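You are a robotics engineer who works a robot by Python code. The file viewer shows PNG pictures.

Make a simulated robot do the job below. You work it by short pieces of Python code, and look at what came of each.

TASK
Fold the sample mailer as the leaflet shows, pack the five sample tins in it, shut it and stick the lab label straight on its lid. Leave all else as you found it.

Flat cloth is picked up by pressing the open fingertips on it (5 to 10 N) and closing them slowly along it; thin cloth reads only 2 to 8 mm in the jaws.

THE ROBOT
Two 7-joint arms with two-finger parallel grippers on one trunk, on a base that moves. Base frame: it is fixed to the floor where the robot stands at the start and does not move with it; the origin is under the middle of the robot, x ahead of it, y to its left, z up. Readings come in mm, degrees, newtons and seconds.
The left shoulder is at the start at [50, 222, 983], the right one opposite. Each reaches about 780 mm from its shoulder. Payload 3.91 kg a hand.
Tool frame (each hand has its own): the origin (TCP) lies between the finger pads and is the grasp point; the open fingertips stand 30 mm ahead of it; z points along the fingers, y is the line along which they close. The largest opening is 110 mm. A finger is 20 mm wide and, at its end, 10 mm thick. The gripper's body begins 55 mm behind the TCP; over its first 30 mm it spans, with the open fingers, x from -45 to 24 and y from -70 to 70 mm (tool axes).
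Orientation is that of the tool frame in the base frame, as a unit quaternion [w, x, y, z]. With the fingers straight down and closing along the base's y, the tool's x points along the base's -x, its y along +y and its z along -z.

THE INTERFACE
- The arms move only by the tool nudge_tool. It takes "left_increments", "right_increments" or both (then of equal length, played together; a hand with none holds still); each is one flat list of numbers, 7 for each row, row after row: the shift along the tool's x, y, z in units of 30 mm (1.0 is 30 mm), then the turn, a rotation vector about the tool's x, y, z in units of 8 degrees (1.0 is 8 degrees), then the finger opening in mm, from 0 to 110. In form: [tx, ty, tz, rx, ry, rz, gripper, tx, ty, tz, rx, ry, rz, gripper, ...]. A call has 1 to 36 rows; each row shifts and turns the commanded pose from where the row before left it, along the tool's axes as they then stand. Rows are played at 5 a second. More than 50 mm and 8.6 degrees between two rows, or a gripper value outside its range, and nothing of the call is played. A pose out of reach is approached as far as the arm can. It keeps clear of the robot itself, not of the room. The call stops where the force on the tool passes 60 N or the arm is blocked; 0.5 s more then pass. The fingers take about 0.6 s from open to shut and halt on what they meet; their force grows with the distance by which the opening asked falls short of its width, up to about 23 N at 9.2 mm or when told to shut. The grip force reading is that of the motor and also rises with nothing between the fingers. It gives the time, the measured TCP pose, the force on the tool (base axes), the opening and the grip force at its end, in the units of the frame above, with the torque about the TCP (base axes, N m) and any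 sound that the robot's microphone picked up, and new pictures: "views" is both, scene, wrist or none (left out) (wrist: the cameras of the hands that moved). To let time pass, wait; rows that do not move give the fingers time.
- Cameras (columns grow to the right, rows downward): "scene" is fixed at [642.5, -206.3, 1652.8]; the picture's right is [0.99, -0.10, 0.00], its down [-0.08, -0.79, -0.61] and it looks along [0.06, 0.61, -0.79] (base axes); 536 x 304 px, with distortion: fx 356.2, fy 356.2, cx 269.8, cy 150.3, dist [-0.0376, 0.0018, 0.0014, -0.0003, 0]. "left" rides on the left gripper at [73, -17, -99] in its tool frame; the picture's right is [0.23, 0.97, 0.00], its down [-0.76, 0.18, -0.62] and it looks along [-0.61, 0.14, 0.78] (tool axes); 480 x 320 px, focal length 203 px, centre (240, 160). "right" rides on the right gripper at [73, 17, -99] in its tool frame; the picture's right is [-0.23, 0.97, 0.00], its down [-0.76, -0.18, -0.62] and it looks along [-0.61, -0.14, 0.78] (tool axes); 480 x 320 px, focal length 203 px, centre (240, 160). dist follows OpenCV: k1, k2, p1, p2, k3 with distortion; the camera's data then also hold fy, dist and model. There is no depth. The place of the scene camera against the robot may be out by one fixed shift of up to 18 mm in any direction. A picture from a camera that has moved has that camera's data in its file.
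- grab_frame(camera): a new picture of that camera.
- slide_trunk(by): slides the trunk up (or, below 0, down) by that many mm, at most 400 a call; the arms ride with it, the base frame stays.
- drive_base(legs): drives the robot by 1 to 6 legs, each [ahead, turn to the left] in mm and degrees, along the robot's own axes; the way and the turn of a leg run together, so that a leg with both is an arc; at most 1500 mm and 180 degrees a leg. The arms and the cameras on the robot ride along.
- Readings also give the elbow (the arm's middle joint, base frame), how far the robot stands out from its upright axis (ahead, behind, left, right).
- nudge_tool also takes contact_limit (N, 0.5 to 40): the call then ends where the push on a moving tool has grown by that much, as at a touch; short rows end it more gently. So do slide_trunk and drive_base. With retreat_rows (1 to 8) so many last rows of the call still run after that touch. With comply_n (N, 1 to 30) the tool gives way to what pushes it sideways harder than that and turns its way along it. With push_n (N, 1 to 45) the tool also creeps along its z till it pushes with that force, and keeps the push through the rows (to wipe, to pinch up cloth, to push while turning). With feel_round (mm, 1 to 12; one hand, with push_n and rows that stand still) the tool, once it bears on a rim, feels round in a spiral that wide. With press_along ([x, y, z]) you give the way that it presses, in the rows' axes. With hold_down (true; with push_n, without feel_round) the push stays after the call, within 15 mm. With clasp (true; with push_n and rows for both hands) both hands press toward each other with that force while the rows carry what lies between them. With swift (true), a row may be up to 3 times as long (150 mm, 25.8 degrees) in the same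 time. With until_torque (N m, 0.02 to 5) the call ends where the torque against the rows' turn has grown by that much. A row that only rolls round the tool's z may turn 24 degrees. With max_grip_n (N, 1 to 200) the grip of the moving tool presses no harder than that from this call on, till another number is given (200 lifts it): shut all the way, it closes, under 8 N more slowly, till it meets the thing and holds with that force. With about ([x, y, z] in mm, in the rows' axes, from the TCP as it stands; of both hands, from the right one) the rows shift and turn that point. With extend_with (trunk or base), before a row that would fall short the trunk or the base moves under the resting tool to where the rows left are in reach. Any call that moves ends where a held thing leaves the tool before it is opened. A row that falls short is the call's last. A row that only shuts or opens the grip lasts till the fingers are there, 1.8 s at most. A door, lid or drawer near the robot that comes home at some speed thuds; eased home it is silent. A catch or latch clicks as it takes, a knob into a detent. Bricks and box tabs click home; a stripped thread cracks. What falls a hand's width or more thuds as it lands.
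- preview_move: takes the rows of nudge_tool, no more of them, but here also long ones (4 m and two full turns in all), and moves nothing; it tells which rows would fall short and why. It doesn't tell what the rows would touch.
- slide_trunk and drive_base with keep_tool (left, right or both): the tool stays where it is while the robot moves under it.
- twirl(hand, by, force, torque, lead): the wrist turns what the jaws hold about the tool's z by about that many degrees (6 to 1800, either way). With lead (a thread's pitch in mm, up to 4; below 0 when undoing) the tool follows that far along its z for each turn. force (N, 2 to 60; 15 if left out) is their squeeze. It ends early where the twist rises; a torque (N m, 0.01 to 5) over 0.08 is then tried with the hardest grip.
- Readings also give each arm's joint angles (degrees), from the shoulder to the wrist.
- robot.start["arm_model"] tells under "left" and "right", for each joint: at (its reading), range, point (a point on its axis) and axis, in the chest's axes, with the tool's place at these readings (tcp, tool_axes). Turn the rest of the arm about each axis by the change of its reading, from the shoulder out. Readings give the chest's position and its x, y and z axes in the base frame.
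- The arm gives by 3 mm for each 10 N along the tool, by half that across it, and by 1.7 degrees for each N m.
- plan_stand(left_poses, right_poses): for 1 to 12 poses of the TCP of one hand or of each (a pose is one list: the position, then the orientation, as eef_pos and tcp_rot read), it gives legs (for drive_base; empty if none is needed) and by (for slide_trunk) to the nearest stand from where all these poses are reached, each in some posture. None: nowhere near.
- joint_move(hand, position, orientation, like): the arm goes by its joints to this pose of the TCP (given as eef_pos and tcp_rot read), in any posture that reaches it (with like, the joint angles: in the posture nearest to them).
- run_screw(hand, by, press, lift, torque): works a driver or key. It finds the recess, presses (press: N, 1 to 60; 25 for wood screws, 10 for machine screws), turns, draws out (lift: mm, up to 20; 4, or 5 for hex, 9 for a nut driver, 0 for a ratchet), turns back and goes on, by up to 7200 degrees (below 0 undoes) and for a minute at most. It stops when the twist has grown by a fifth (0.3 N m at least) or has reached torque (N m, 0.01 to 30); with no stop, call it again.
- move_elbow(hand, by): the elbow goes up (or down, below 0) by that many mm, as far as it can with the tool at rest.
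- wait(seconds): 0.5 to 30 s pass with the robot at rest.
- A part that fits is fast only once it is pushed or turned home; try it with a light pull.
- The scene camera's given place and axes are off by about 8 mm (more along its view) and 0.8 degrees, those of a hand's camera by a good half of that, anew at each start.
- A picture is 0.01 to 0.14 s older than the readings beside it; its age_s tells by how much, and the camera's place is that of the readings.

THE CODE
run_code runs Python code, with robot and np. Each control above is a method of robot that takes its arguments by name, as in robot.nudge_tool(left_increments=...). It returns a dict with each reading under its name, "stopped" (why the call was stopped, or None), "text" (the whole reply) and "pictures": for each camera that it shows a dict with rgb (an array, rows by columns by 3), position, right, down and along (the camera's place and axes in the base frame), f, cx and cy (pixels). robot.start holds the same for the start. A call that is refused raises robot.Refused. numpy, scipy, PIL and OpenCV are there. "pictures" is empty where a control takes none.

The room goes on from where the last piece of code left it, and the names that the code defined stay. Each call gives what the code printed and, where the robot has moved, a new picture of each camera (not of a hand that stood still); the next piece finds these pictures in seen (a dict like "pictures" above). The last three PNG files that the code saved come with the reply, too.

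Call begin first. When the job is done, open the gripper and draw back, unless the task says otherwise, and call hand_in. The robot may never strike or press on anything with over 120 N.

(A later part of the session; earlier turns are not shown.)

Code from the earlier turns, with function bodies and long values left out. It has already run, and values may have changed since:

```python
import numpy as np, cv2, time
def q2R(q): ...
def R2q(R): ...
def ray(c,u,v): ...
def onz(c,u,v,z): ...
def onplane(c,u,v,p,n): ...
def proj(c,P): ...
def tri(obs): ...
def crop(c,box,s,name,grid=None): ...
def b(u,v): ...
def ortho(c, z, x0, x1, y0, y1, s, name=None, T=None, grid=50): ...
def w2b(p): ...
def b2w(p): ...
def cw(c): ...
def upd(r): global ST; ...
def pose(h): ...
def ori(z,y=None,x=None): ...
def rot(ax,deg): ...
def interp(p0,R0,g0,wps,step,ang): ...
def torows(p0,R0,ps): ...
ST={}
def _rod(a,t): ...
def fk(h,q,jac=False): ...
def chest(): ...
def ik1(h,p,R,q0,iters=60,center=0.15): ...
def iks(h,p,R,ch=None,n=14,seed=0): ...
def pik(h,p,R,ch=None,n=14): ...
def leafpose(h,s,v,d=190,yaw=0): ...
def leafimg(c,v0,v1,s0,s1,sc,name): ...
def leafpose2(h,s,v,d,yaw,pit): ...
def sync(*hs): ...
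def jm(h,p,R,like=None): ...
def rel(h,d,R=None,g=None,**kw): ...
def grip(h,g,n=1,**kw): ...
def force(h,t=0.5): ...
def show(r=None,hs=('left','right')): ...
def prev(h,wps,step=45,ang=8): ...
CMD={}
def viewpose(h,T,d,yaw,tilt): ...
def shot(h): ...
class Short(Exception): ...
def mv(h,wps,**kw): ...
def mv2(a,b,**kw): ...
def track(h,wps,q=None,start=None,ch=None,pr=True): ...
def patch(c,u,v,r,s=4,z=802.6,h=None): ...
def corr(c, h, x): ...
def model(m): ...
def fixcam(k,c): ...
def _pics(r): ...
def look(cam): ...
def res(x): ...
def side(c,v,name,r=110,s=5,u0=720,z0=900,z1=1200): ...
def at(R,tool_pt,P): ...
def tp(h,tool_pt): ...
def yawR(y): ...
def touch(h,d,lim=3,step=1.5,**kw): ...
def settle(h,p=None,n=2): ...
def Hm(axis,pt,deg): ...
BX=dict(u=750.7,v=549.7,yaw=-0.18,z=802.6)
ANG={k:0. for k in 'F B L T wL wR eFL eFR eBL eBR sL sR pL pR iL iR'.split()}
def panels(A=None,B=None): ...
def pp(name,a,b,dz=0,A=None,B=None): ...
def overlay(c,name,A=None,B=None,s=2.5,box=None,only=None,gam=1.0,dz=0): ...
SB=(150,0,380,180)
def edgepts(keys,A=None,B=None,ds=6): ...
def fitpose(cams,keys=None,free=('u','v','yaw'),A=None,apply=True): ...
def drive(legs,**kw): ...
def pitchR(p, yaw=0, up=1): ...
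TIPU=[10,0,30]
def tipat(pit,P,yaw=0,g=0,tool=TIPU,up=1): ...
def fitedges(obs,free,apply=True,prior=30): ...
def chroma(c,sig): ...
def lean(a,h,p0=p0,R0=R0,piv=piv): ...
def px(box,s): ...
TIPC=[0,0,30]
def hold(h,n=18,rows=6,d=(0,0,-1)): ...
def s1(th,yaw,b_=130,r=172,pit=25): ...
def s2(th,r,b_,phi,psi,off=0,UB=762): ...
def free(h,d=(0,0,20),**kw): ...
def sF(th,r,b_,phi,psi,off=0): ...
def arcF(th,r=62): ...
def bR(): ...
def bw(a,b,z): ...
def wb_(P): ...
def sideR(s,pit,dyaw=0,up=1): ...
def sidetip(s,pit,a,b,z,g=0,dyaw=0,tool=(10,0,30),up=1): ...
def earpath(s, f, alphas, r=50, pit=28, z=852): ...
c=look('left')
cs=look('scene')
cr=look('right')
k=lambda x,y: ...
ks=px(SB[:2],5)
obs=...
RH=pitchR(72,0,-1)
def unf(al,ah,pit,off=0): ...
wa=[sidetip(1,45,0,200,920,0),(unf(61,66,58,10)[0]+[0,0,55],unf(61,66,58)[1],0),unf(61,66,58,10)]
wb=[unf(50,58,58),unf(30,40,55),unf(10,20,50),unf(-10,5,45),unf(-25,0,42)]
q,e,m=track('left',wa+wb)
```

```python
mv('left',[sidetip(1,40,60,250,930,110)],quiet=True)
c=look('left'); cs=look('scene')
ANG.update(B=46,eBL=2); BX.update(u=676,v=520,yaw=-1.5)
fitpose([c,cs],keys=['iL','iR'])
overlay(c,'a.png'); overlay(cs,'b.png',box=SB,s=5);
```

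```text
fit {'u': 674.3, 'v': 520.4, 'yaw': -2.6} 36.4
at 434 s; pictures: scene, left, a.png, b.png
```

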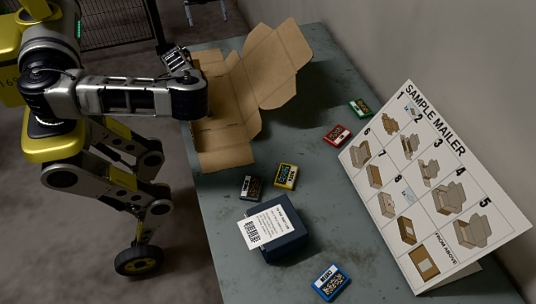

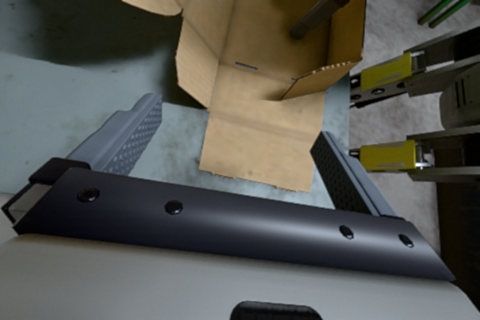

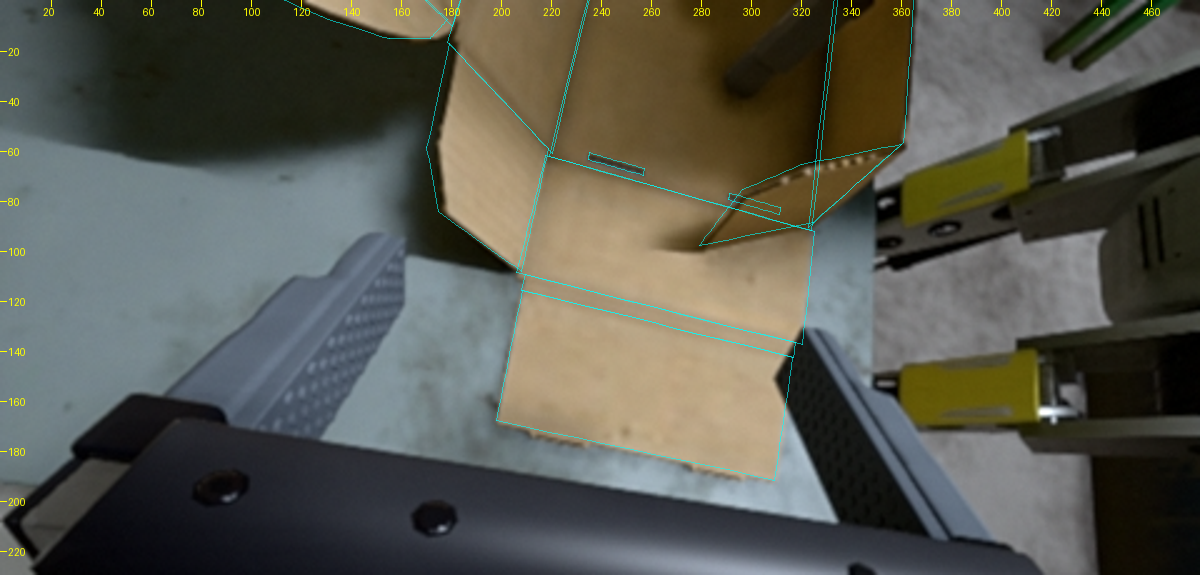

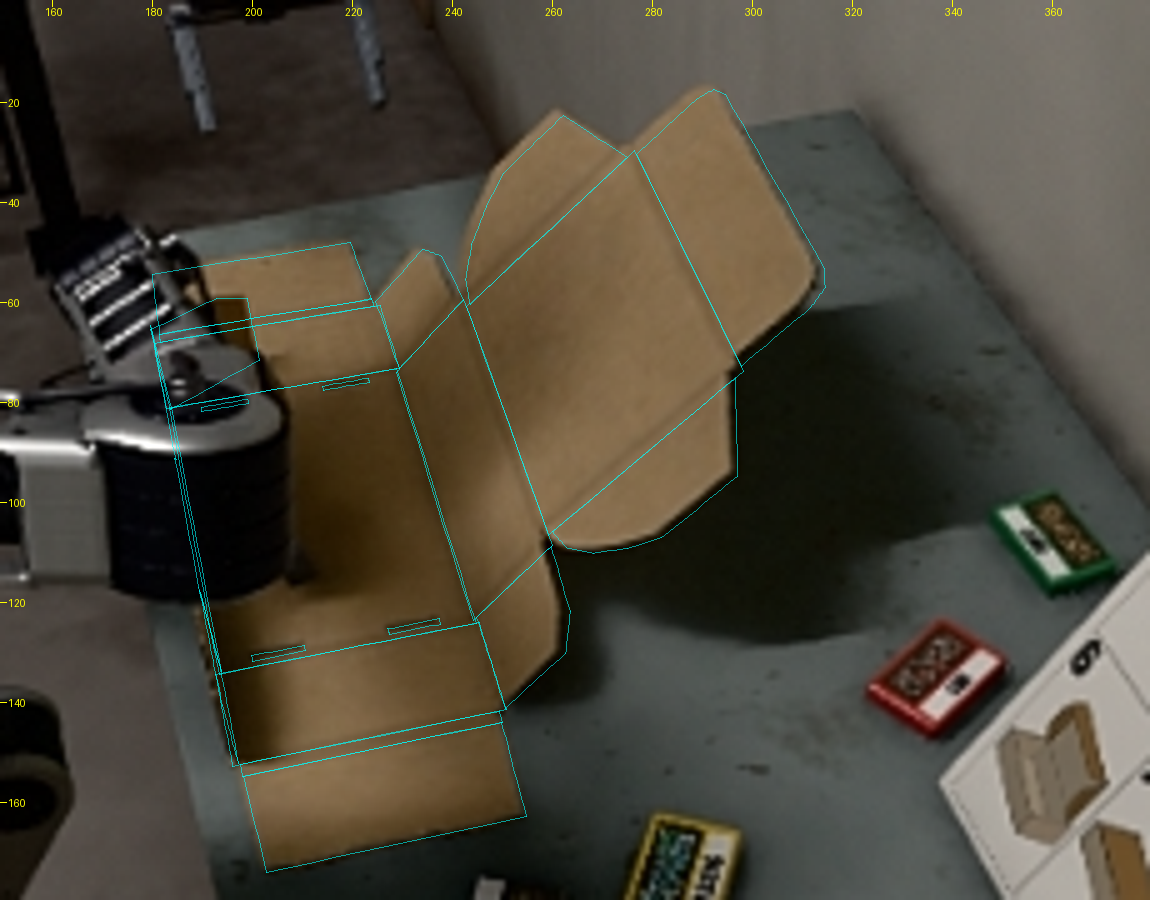

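```python
ANG.update(B=48,eBL=2)
free('right',[0,0,25])
mv('right',[(at(RH,TIPC,bw(-10,-20,910)),RH,40)],quiet=True)
mv('left',[([700,850,1000],pitchR(45,-90,1),0)],quiet=True)
Rg=yawR(90+BX['yaw'])
w=[(bw(-70,-25,940),Rg,36),(bw(-82.5,-25,925),Rg,36)]
track('right',w); mv('right',w)
overlay(look('right'),'a.png');
```

```text
right track: max err 0.0 worst (24, [99, 28, -101, 120, 80, -78, 72]) end [100, 26, -102, 120, 94, -79, 5]
t 440.4 | stop:  | stops so far: 1, the hardest at 79 N
  R p [591.5 497.1 927.5] z [-0.0, 0.01, -1.0] y [-1.0, 0.04, 0.0] F [1.1 0.6 0.3] w 35.7 g 0.0 q [97, 27, -99, 120, 93, -81, 4]
at 440 s; pictures: scene, right, left, a.png
```

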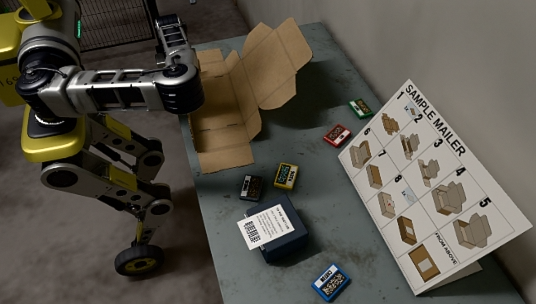

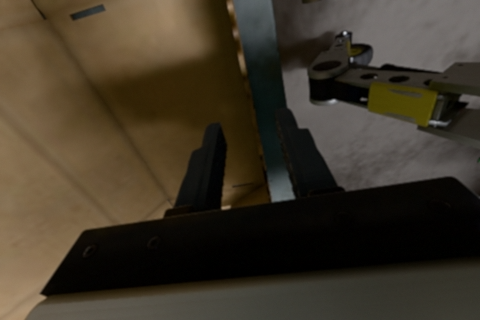

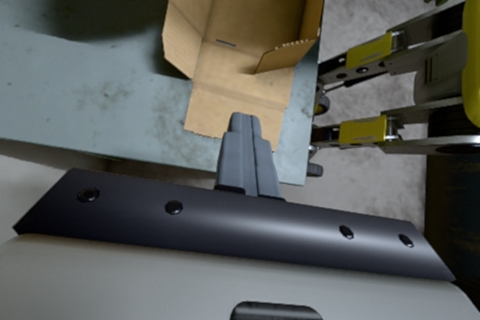

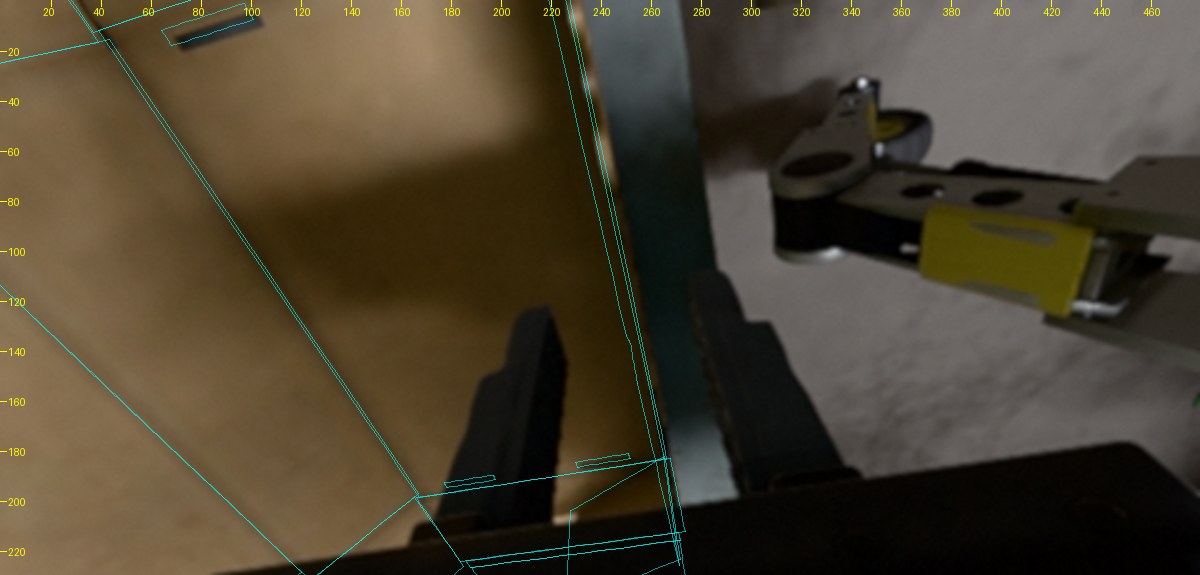

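```python
mv('right',[(bw(-84,-25,866),Rg,36)],step=15,quiet=True)
grip('right',0,n=2)
mv('right',[(np.array([685-83,603-25,866.5]),yawR(90),0)],step=8,ang=1,tail=1)
grip('right',36,n=2,quiet=True); rel('right',[0,0,70],quiet=True)
BX.update(u=685,v=603,yaw=0)
RH=pitchR(72,0,-1)
mv('right',[(at(RH,TIPC,bw(-18,-8,910)),RH,100)],quiet=True)
drive([[75,0]],keep_tool='both')
c=look('left'); cs=look('scene')
fitpose([c,cs],keys=['iL','iR'])
overlay(c,'a.png'); overlay(cs,'b.png',box=SB,s=5); overlay(look('right'),'c.png');
```

```text
t 442.3 | stop:  | stops so far: 1, the hardest at 79 N
  R p [589.4 498.9 865.9] z [-0.0, 0.01, -1.0] y [-1.0, 0.04, 0.0] F [ 0.  -0.9 -0.8] w 2.8 g 23.1 q [90, 26, -105, 118, 83, -76, 6]
t 444.8 | stop:  | stops so far: 1, the hardest at 79 N
  R p [600.6 580.1 866.8] z [-0.0, 0.01, -1.0] y [-1.0, -0.0, 0.0] F [-0.2 -0.3  0. ] w 2.8 g 22.8 q [88, 10, -102, 104, 86, -78, 5]
t 451.8 | stop:  | stops so far: 1, the hardest at 79 N
  L p [ 693.5  851.2 1004.6] z [0.0, -0.71, -0.7] y [-1.0, 0.0, -0.01] F [ 0.3 -0.3  0. ] w 0.0 g 17.9 q [92, 87, -91, 108, -46, 77, -74]
  R p [655.8 596.5 941.8] z [0.31, 0.01, -0.95] y [-0.01, 1.0, 0.01] F [ 0.5 -0.5  0. ] w 99.6 g 0.1 q [99, 5, -98, 116, 78, -86, 112]
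 chest [ 334.1  547.9 1128.2] hd 0.3
fit {'u': 683.9, 'v': 603.9, 'yaw': -0.3} 22.4
at 452 s; pictures: scene, right, a.png, b.png, c.png
```

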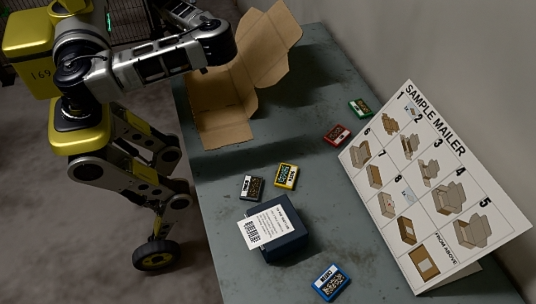

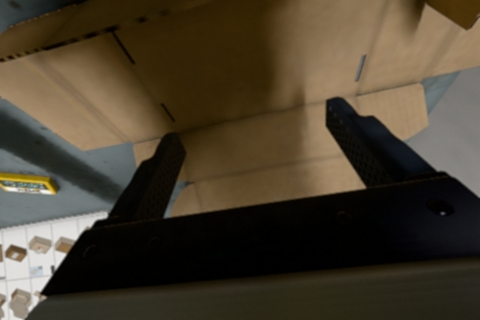

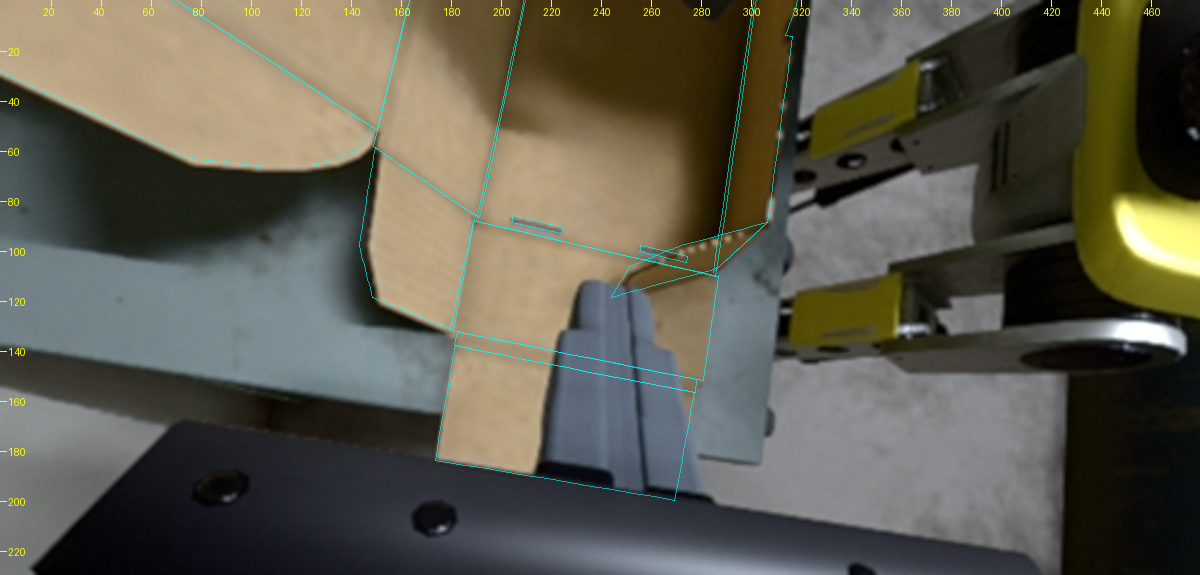

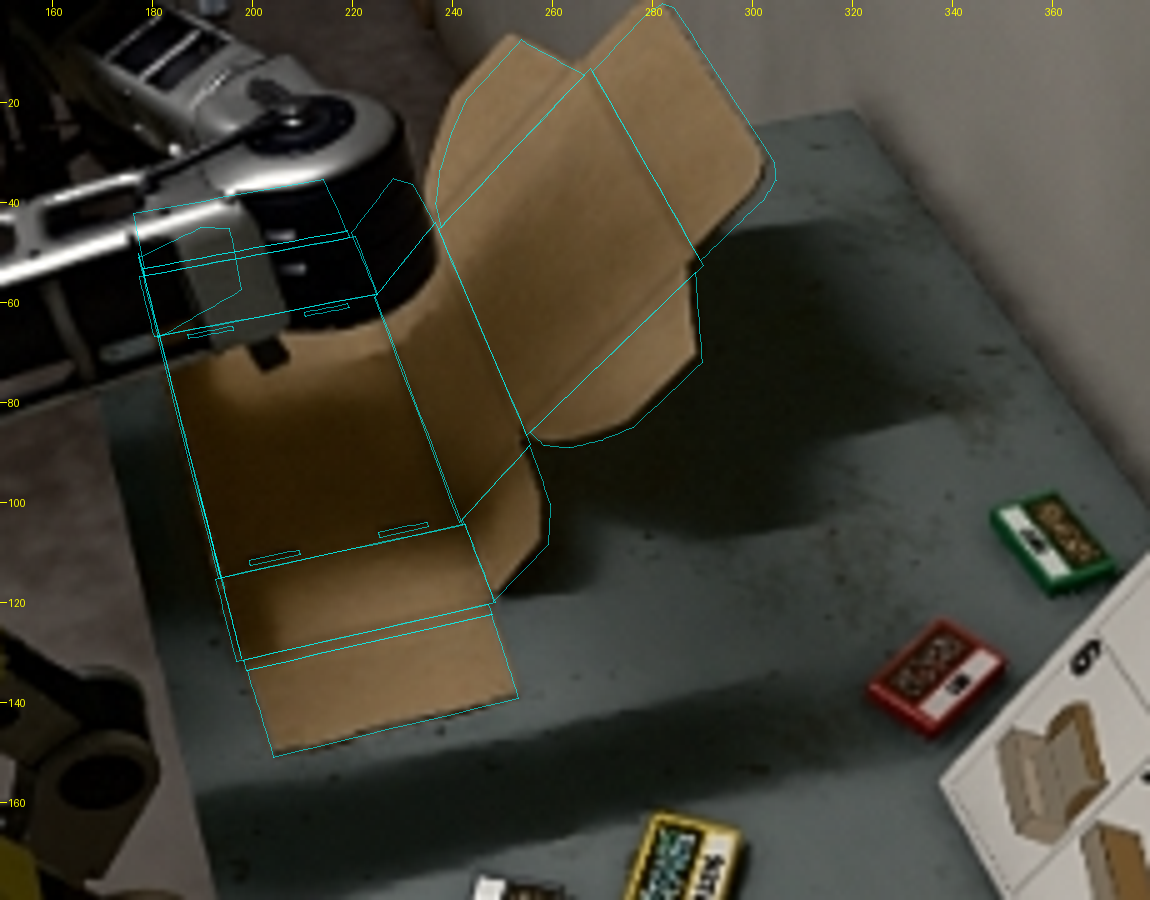

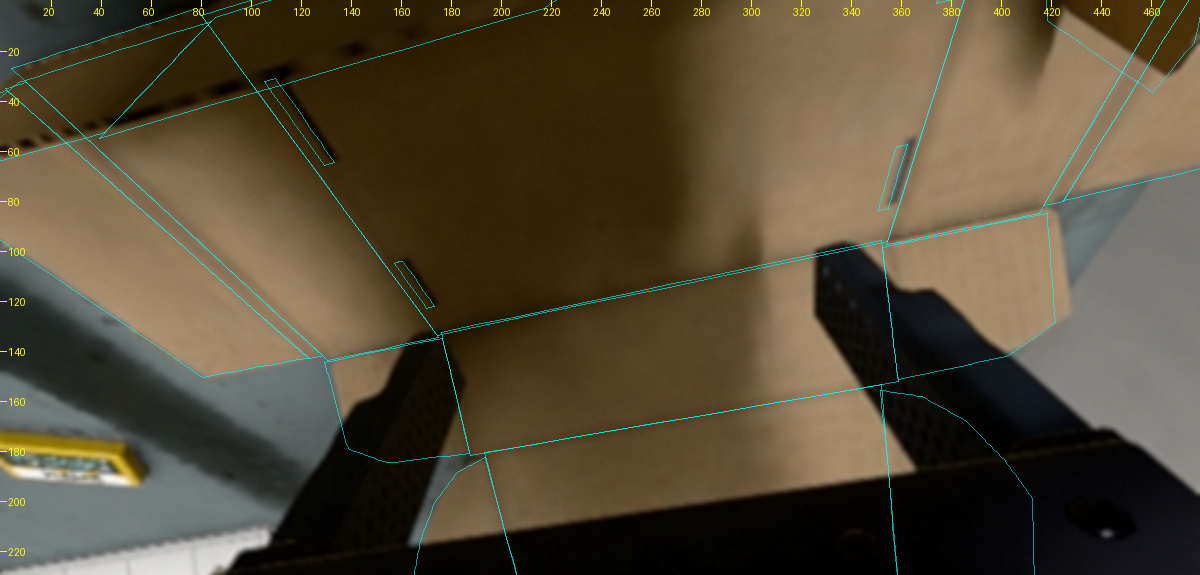

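```python
BX.update(u=684,v=604.5,yaw=-0.2); ANG.update(B=49,eBL=4)
def s2(th,r,b_,phi,psi,off=0):
    t_=np.radians(th); t=np.array([np.cos(t_),0,np.sin(t_)]); n=np.array([np.sin(t_),0,-np.cos(t_)]); v=np.array([0,1.,0])
    f,s_=np.radians(phi),np.radians(psi); w=np.cos(s_)*v+np.sin(s_)*t
    R=ori(-(np.cos(f)*w+np.sin(f)*n),x=np.cos(f)*n-np.sin(f)*w)
    P=np.array([BX['u']+82,BX['v']+b_,802.])+r*t+(3+off)*n
    return (at(R,[-10,0,30],P),R,0)
wa=[(np.array([790,850,950.]),pitchR(25,-85,1),0),s2(44,128,205,-8,0,6),s2(44,125,112,-3,2,4)]
wb=[s2(56,122,108,3,6),s2(68,122,105,10,10),s2(80,118,100,26,16),s2(90,64,98,32,25)]
wc=[s2(t,62,98,32,25) for t in (100,110,120,126,132)]
q,e,m=track('left',wa+wb+wc)
mv('right',[(at(RH,TIPC,bw(-18,-8,822)),RH,100)],step=20,quiet=True)
touch('right',[0,0,-22],5,step=1.3); hold('right',20)
if e<1 and m>8:
    mv('left',wa,step=20,ang=6)
    mv('left',wb,step=6,ang=3); show(None,('right',))
    overlay(look('left'),'c.png',A={'B':90,'L':0});
```

```text
left track: max err 0.0 worst (10, [72, 32, -93, 42, -17, 105, -7]) end [74, 60, -94, 96, -45, 59, -29]
t 456.8 | stop: stopped in row 16 (right hand): the force on the tool changed by as much as was asked; the commanded pose now  | stops so far: 1, the hardest at 79 N
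  R p [657.6 596.3 835.3] z [0.31, -0.0, -0.95] y [-0.0, 1.0, -0.0] F [-1.4 -0.6  0.9] w 99.6 g 0.1 q [88, 2, -111, 111, 63, -78, 116]
t 458.1 | stop:  | stops so far: 1, the hardest at 79 N
  R p [657.5 596.4 835. ] z [0.31, 0.0, -0.95] y [-0.0, 1.0, -0.0] F [-1.4 -3.4 20. ] w 99.5 g 0.1 q [88, 2, -111, 111, 63, -79, 116]
t 466.0 | stop:  | stops so far: 1, the hardest at 79 N
  L p [864.9 748.3 877.1] z [0.01, -1.0, -0.06] y [0.72, -0.04, 0.69] F [ 0.3  0.6 -0.2] w 0.0 g 17.5 q [70, 37, -106, 42, 10, 84, 15]
t 471.9 | stop:  | stops so far: 1, the hardest at 79 N
  L p [793.2 721.1 875.1] z [-0.53, -0.77, -0.36] y [0.0, -0.42, 0.91] F [ 0.  -0.3 -0.1] w 0.0 g 18.9 q [78, 31, -111, 47, -16, 98, -18]
  R p [657.5 596.5 835. ] z [0.31, -0.0, -0.95] y [-0.0, 1.0, -0.0] F [-0.4 -4.5 19.5] w 99.5 g 0.1 q [88, 2, -111, 111, 63, -79, 116]
at 472 s; pictures: scene, right, left, c.png
```

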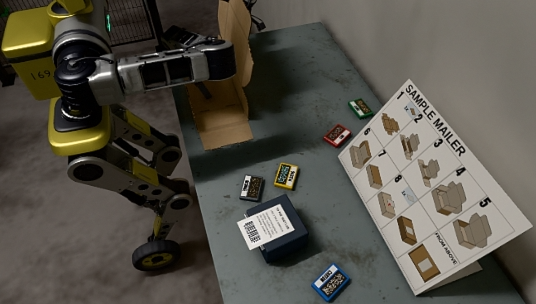

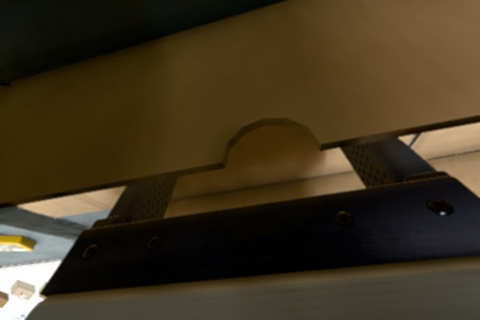

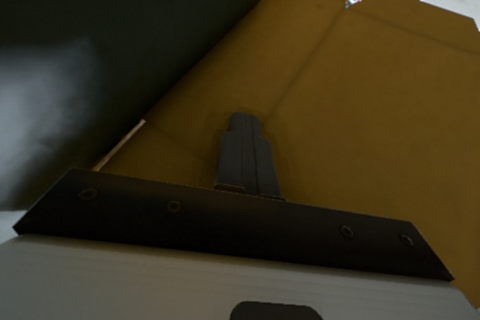

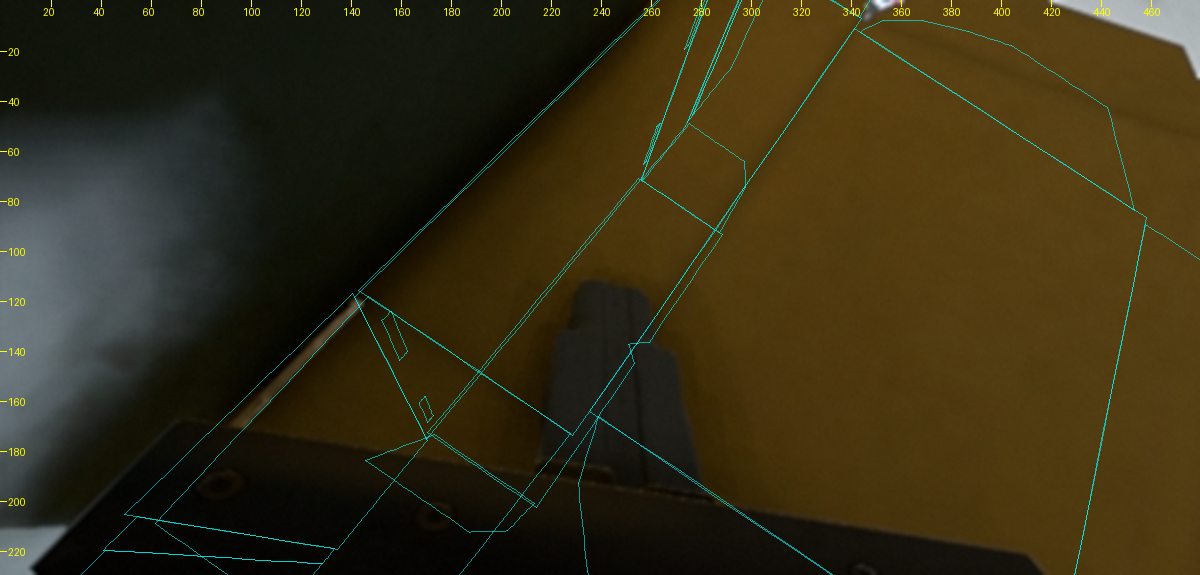

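```python
print(force('left',1.5),b2w(ST['right_ft_force']))
overlay(look('scene'),'b.png',box=SB,s=5,A={'B':90,'L':10}); overlay(look('left'),'c.png',A={'B':92,'L':10});
```

```text
[ 1.2  0.2 -0.4] [-1.4 -3.5 19.1]
at 473 s; pictures: scene, b.png, c.png
```

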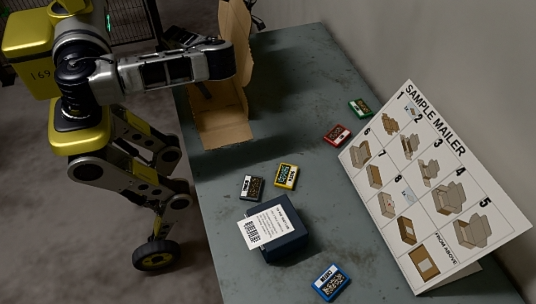

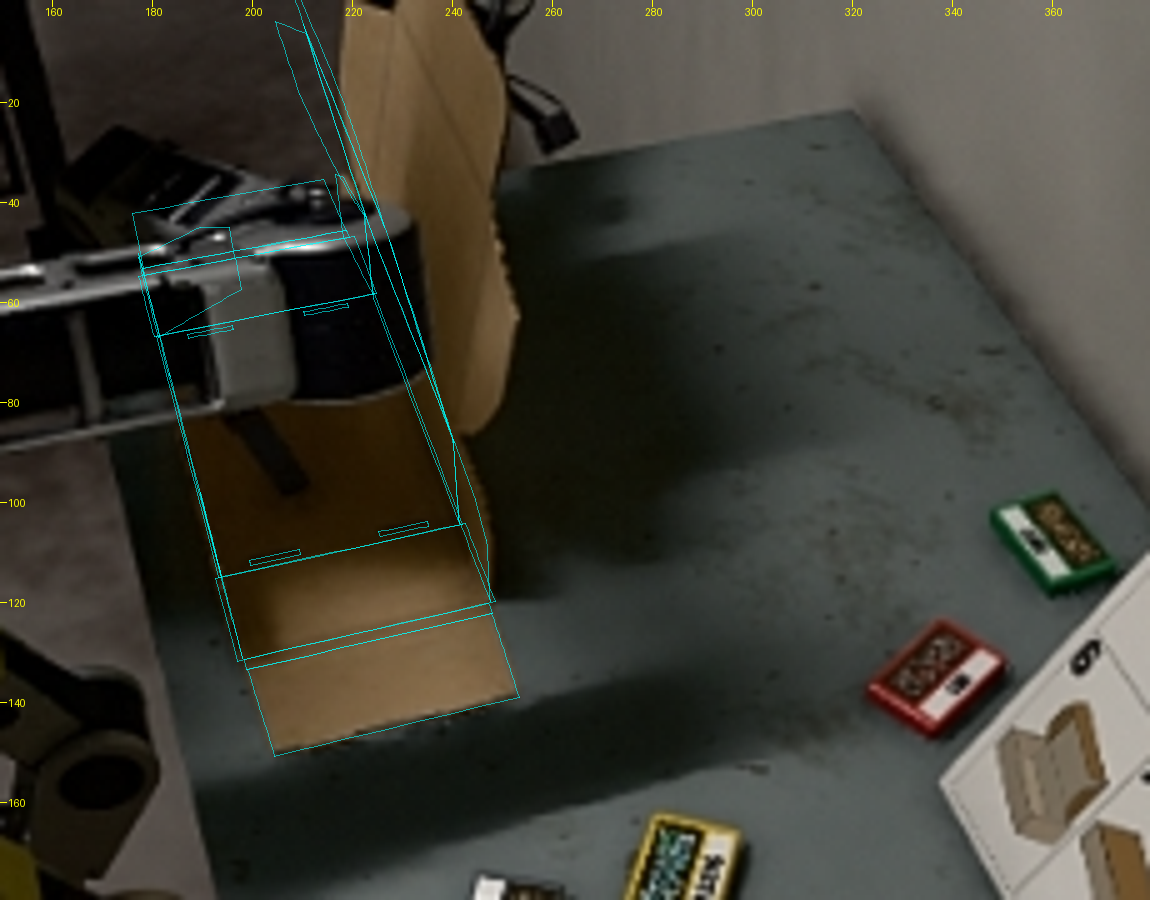

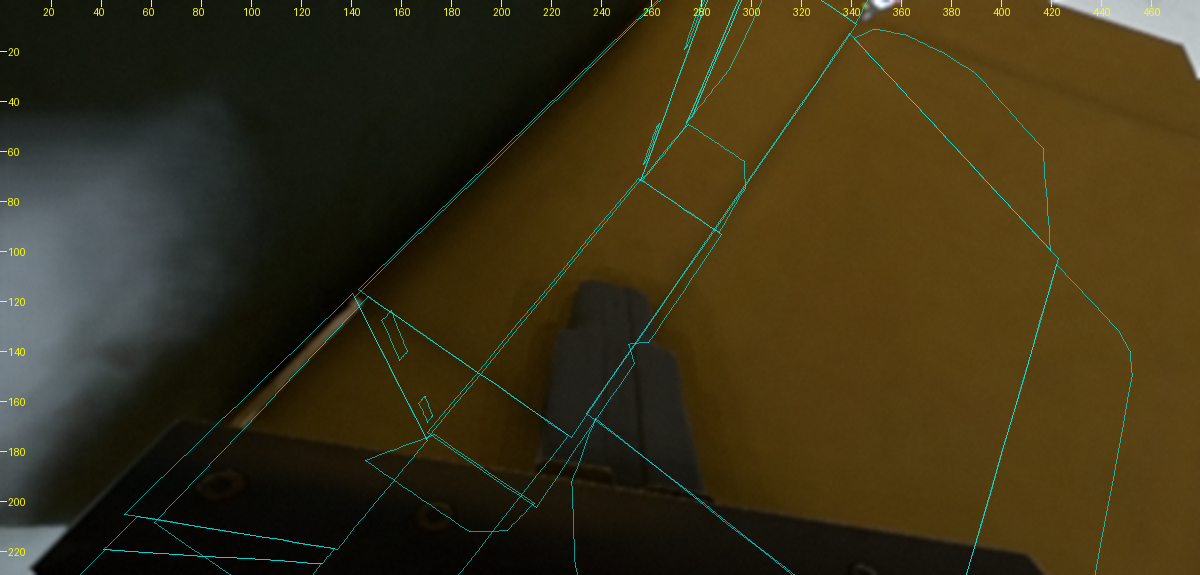

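```python
for w_ in wc:
    mv('left',[w_],step=4,ang=3,quiet=True); P=tp('left',[-10,0,30]); print(P,round(np.degrees(np.arctan2(P[2]-802,P[0]-766))+2.8,1),force('left',0.6),b2w(ST['right_ft_force']),pose('right')[0])
    if np.linalg.norm(ST['left_ft_force'])>12: break
mv('left',[s2(115,62,98,32,25),s2(98,62,98,32,25),s2(84,66,98,30,25),s2(82,90,200,22,22,15)],step=8,ang=4,quiet=True)
w=[(np.array([780,850,950.]),pitchR(40,-90,1),0),(np.array([735,850,920.]),pitchR(28,-90,1),110)]
track('left',w); mv('left',w)
ANG.update(B=90,L=-10)
overlay(look('scene'),'b.png',box=SB,s=5);overlay(look('left'),'c.png');
```

```text
[758.8 702.1 866.1] 99.2 [1.3 0.1 0.4] [-0.6 -2.8 19.5] [657.5 596.5 835. ]
[748.2 702.8 862.3] 109.2 [ 1.5 -0.5  0.2] [-0.3 -3.2 19.8] [657.6 596.6 835. ]
[737.6 701.9 859.7] 119.0 [3.2 0.1 1.5] [-0.6 -3.7 19.5] [657.6 596.6 835. ]
[734.5 702.  857.7] 122.3 [ 3.6 -0.2  2. ] [-0.8 -3.5 19.7] [657.5 596.6 835. ]
[730.5 701.8 855.5] 126.3 [ 6.1 -0.7  2.7] [-1.3 -3.6 19.2] [657.4 596.7 835. ]
t 487.2 | stop:  | left hand out of reach, approached as far as the arm can: row 27 (row 27: joint 6 at its end (1 is at the shoulder); short by 9.0 mm and 0.0 degrees) / stops so far: 1, the hardest at 79 N
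  L p [814.7 809.9 893.8] z [-0.44, -0.85, -0.3] y [0.12, -0.38, 0.92] F [0.3 0.4 0.3] w 0.0 g 18.6 q [75, 28, -121, 19, -3, 116, -22]
Traceback (most recent call last):
  File "code83", line 5, in <module>
    mv('left',[s2(115,62,98,32,25),s2(98,62,98,32,25),s2(84,66,98,30,25),s2(82,90,200,22,22,15)],step=8,ang=4,quiet=True)
    ~~^^^^^^^^^^^^^^^^^^^^^^^^^^^^^^^^^^^^^^^^^^^^^^^^^^^^^^^^^^^^^^^^^^^^^^^^^^^^^^^^^^^^^^^^^^^^^^^^^^^^^^^^^^^^^^^^^^^
Short: left
at 487 s; pictures: scene, left
```

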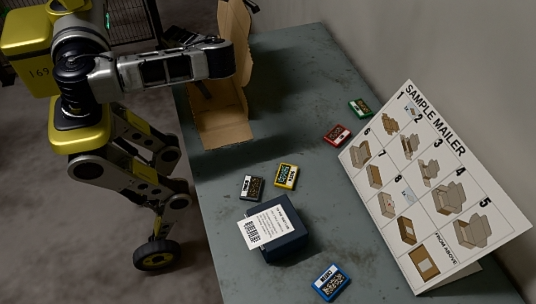

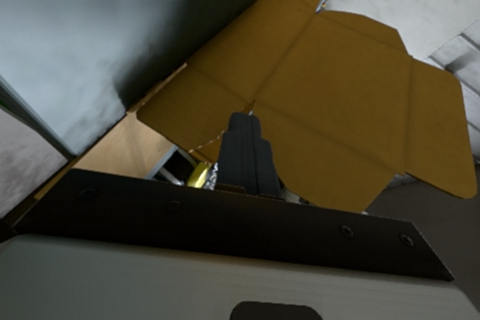

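```python
sync('left'); p,R=CMD['left']
w=[(p+[-10,12,5],rot([0,0,1],18)@R,0),(np.array([780,850,950.]),pitchR(40,-90,1),0),(np.array([735,850,920.]),pitchR(28,-90,1),110)]
track('left',w); mv('left',w,step=20)
ANG.update(B=88,L=-10)
overlay(look('scene'),'b.png',box=SB,s=5);overlay(look('left'),'c.png');
```

```text
left track: max err 0.0 worst (15, [79, 41, -117, 41, -4, 100, -17]) end [71, 76, -91, 88, -28, 71, -102]
t 491.9 | stop:  | stops so far: 1, the hardest at 79 N
  L p [733.7 851.  917.3] z [0.01, -0.88, -0.47] y [-1.0, -0.01, -0.01] F [ 0.  -0.3  0.4] w 110.0 g 0.0 q [79, 76, -102, 88, -24, 69, -106]
at 492 s; pictures: scene, left, b.png, c.png
```

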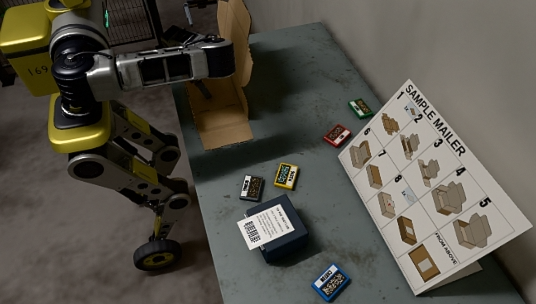

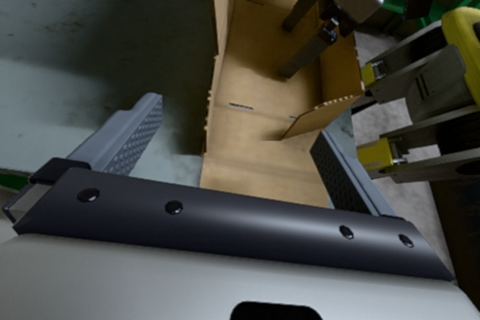

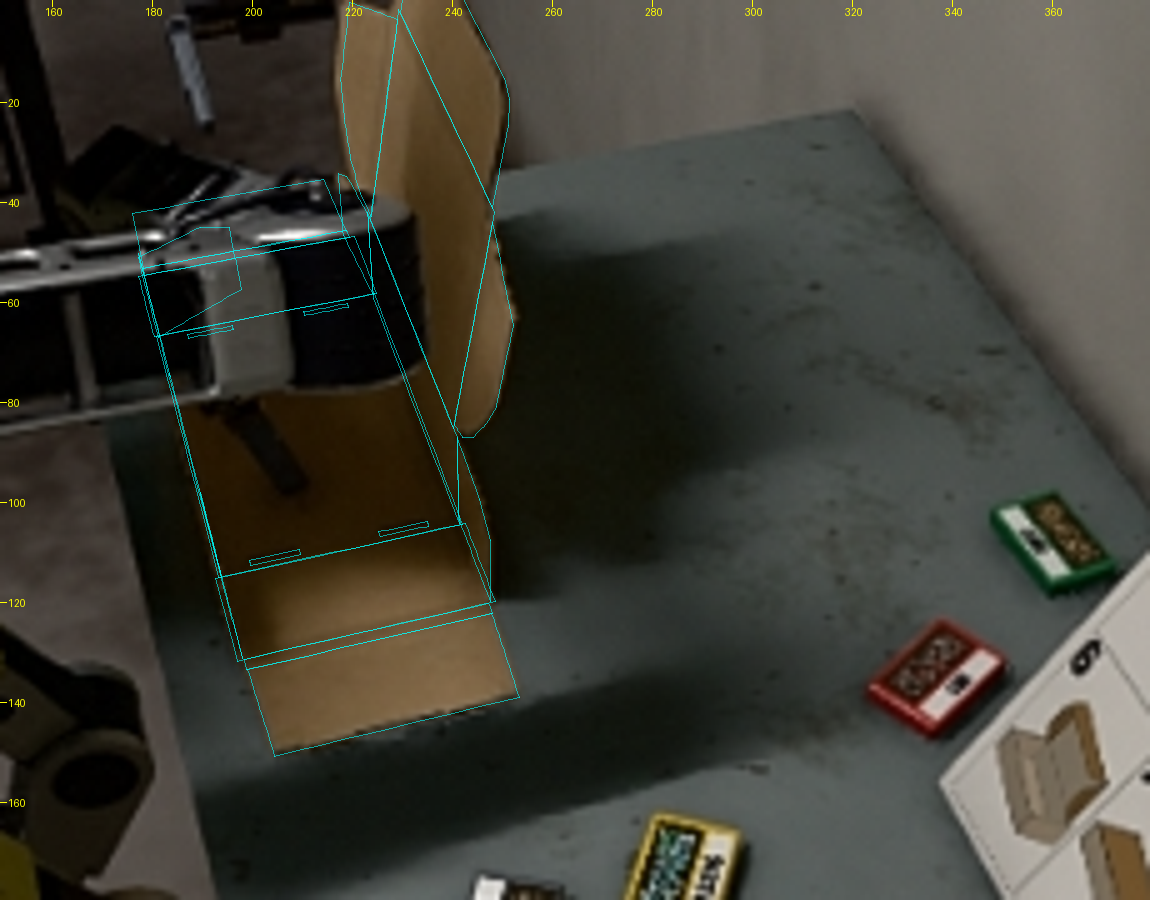

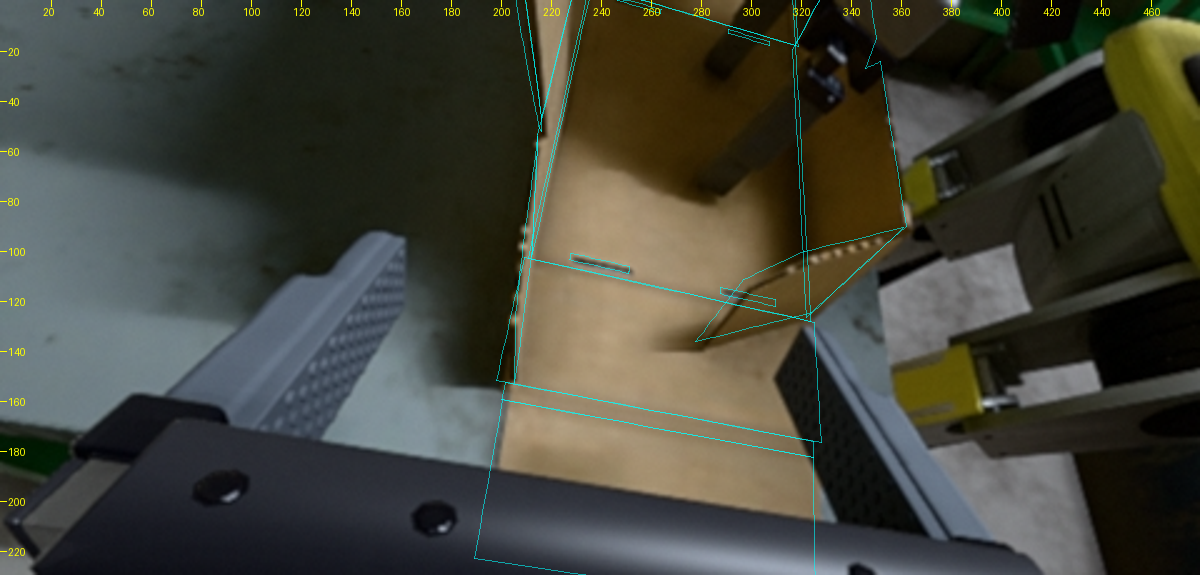

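```python
ANG.update(B=89,eBL=3,eFL=58,F=89)
PL,ZL=33,824
pre=[sidetip(1,30,90,235,870,0),sidetip(1,PL,106,215,835,0),sidetip(1,PL,106,184,ZL,0)]
e2=earpath(1,1,[0,15,30,45,60,75,90],r=60,pit=PL,z=ZL)
q,e,m=track('left',pre+e2)
mv('left',pre,step=15,quiet=True)
r=mv('left',e2[:4],step=4,contact_limit=4)
overlay(look('left'),'a.png',A={'eBL':45})
if not r['stopped']:
    r=mv('left',e2[4:],step=4,contact_limit=4)
    overlay(look('left'),'b.png',A={'eBL':90})
```

```text
left track: max err 0.0 worst (41, [73, 65, -100, 69, -24, 74, -111]) end [62, 68, -95, 96, -35, 49, -101]
t 498.0 | stop:  | stops so far: 1, the hardest at 79 N
  L p [736.3 803.2 831.5] z [0.01, -0.84, -0.54] y [-1.0, -0.0, -0.01] F [ 0.7 -0.2  0.7] w 0.3 g 18.1 q [72, 67, -106, 87, -26, 55, -110]
t 500.8 | stop:  | stops so far: 1, the hardest at 79 N
  L p [715.6 762.4 830.3] z [0.01, -0.84, -0.54] y [-1.0, -0.01, -0.0] F [ 0.9  0.1 -0.1] w 0.3 g 18.1 q [71, 67, -106, 97, -29, 47, -106]
at 501 s; pictures: scene, left, a.png, b.png
```

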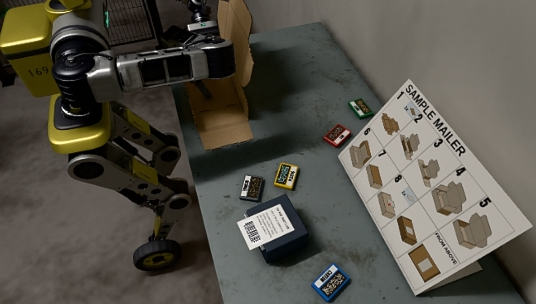

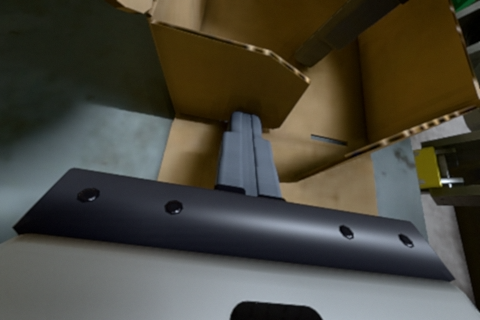

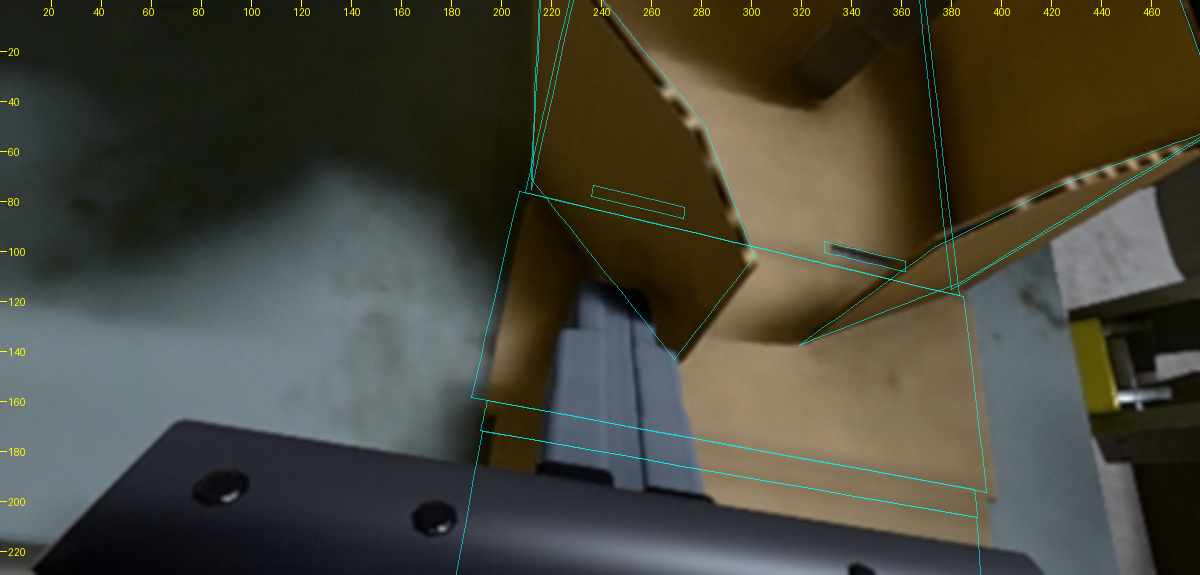

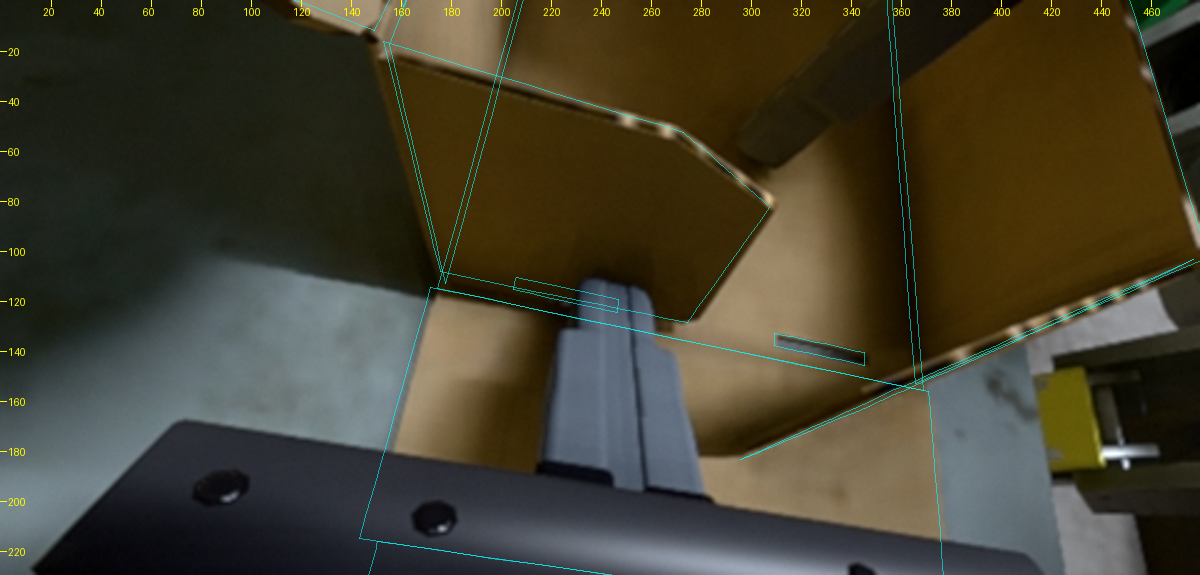

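```python
mv('left',[sidetip(1,PL,30,160,ZL),sidetip(1,PL,15,190,ZL),sidetip(1,PL,0,190,ZL,50),sidetip(1,PL,0,178,ZL,50)],step=15,quiet=True)
overlay(look('left'),'a.png',A={'eFL':57,'eBL':57})
r=mv('left',[sidetip(1,PL,0,88,ZL,50)],step=5,tail=3,contact_limit=6); print(wb_(tp('left',TIPU)))
overlay(look('left'),'b.png',A={'eFL':130,'eBL':130})
mv('left',[sidetip(1,PL,0,150,ZL,50),sidetip(1,45,0,170,880,110)],step=12)
overlay(look('left'),'c.png',A={'eFL':90,'eBL':90})
```

```text
t 507.2 | stop:  | stops so far: 1, the hardest at 79 N
  L p [681.5 724.7 833.3] z [0.0, -0.84, -0.55] y [-1.0, -0.0, -0.01] F [ 0.1  2.9 -0.7] w 49.8 g 0.1 q [70, 68, -108, 106, -34, 37, -101]
[ -2.7  89.6 825.2]
t 510.1 | stop:  | stops so far: 1, the hardest at 79 N
  L p [683.5 804.5 893.1] z [0.01, -0.71, -0.71] y [-1.0, -0.0, -0.01] F [ 0.4  0.1 -0.5] w 109.8 g 0.1 q [82, 82, -104, 112, -52, 54, -83]
at 510 s; pictures: scene, left, a.png, b.png, c.png
```

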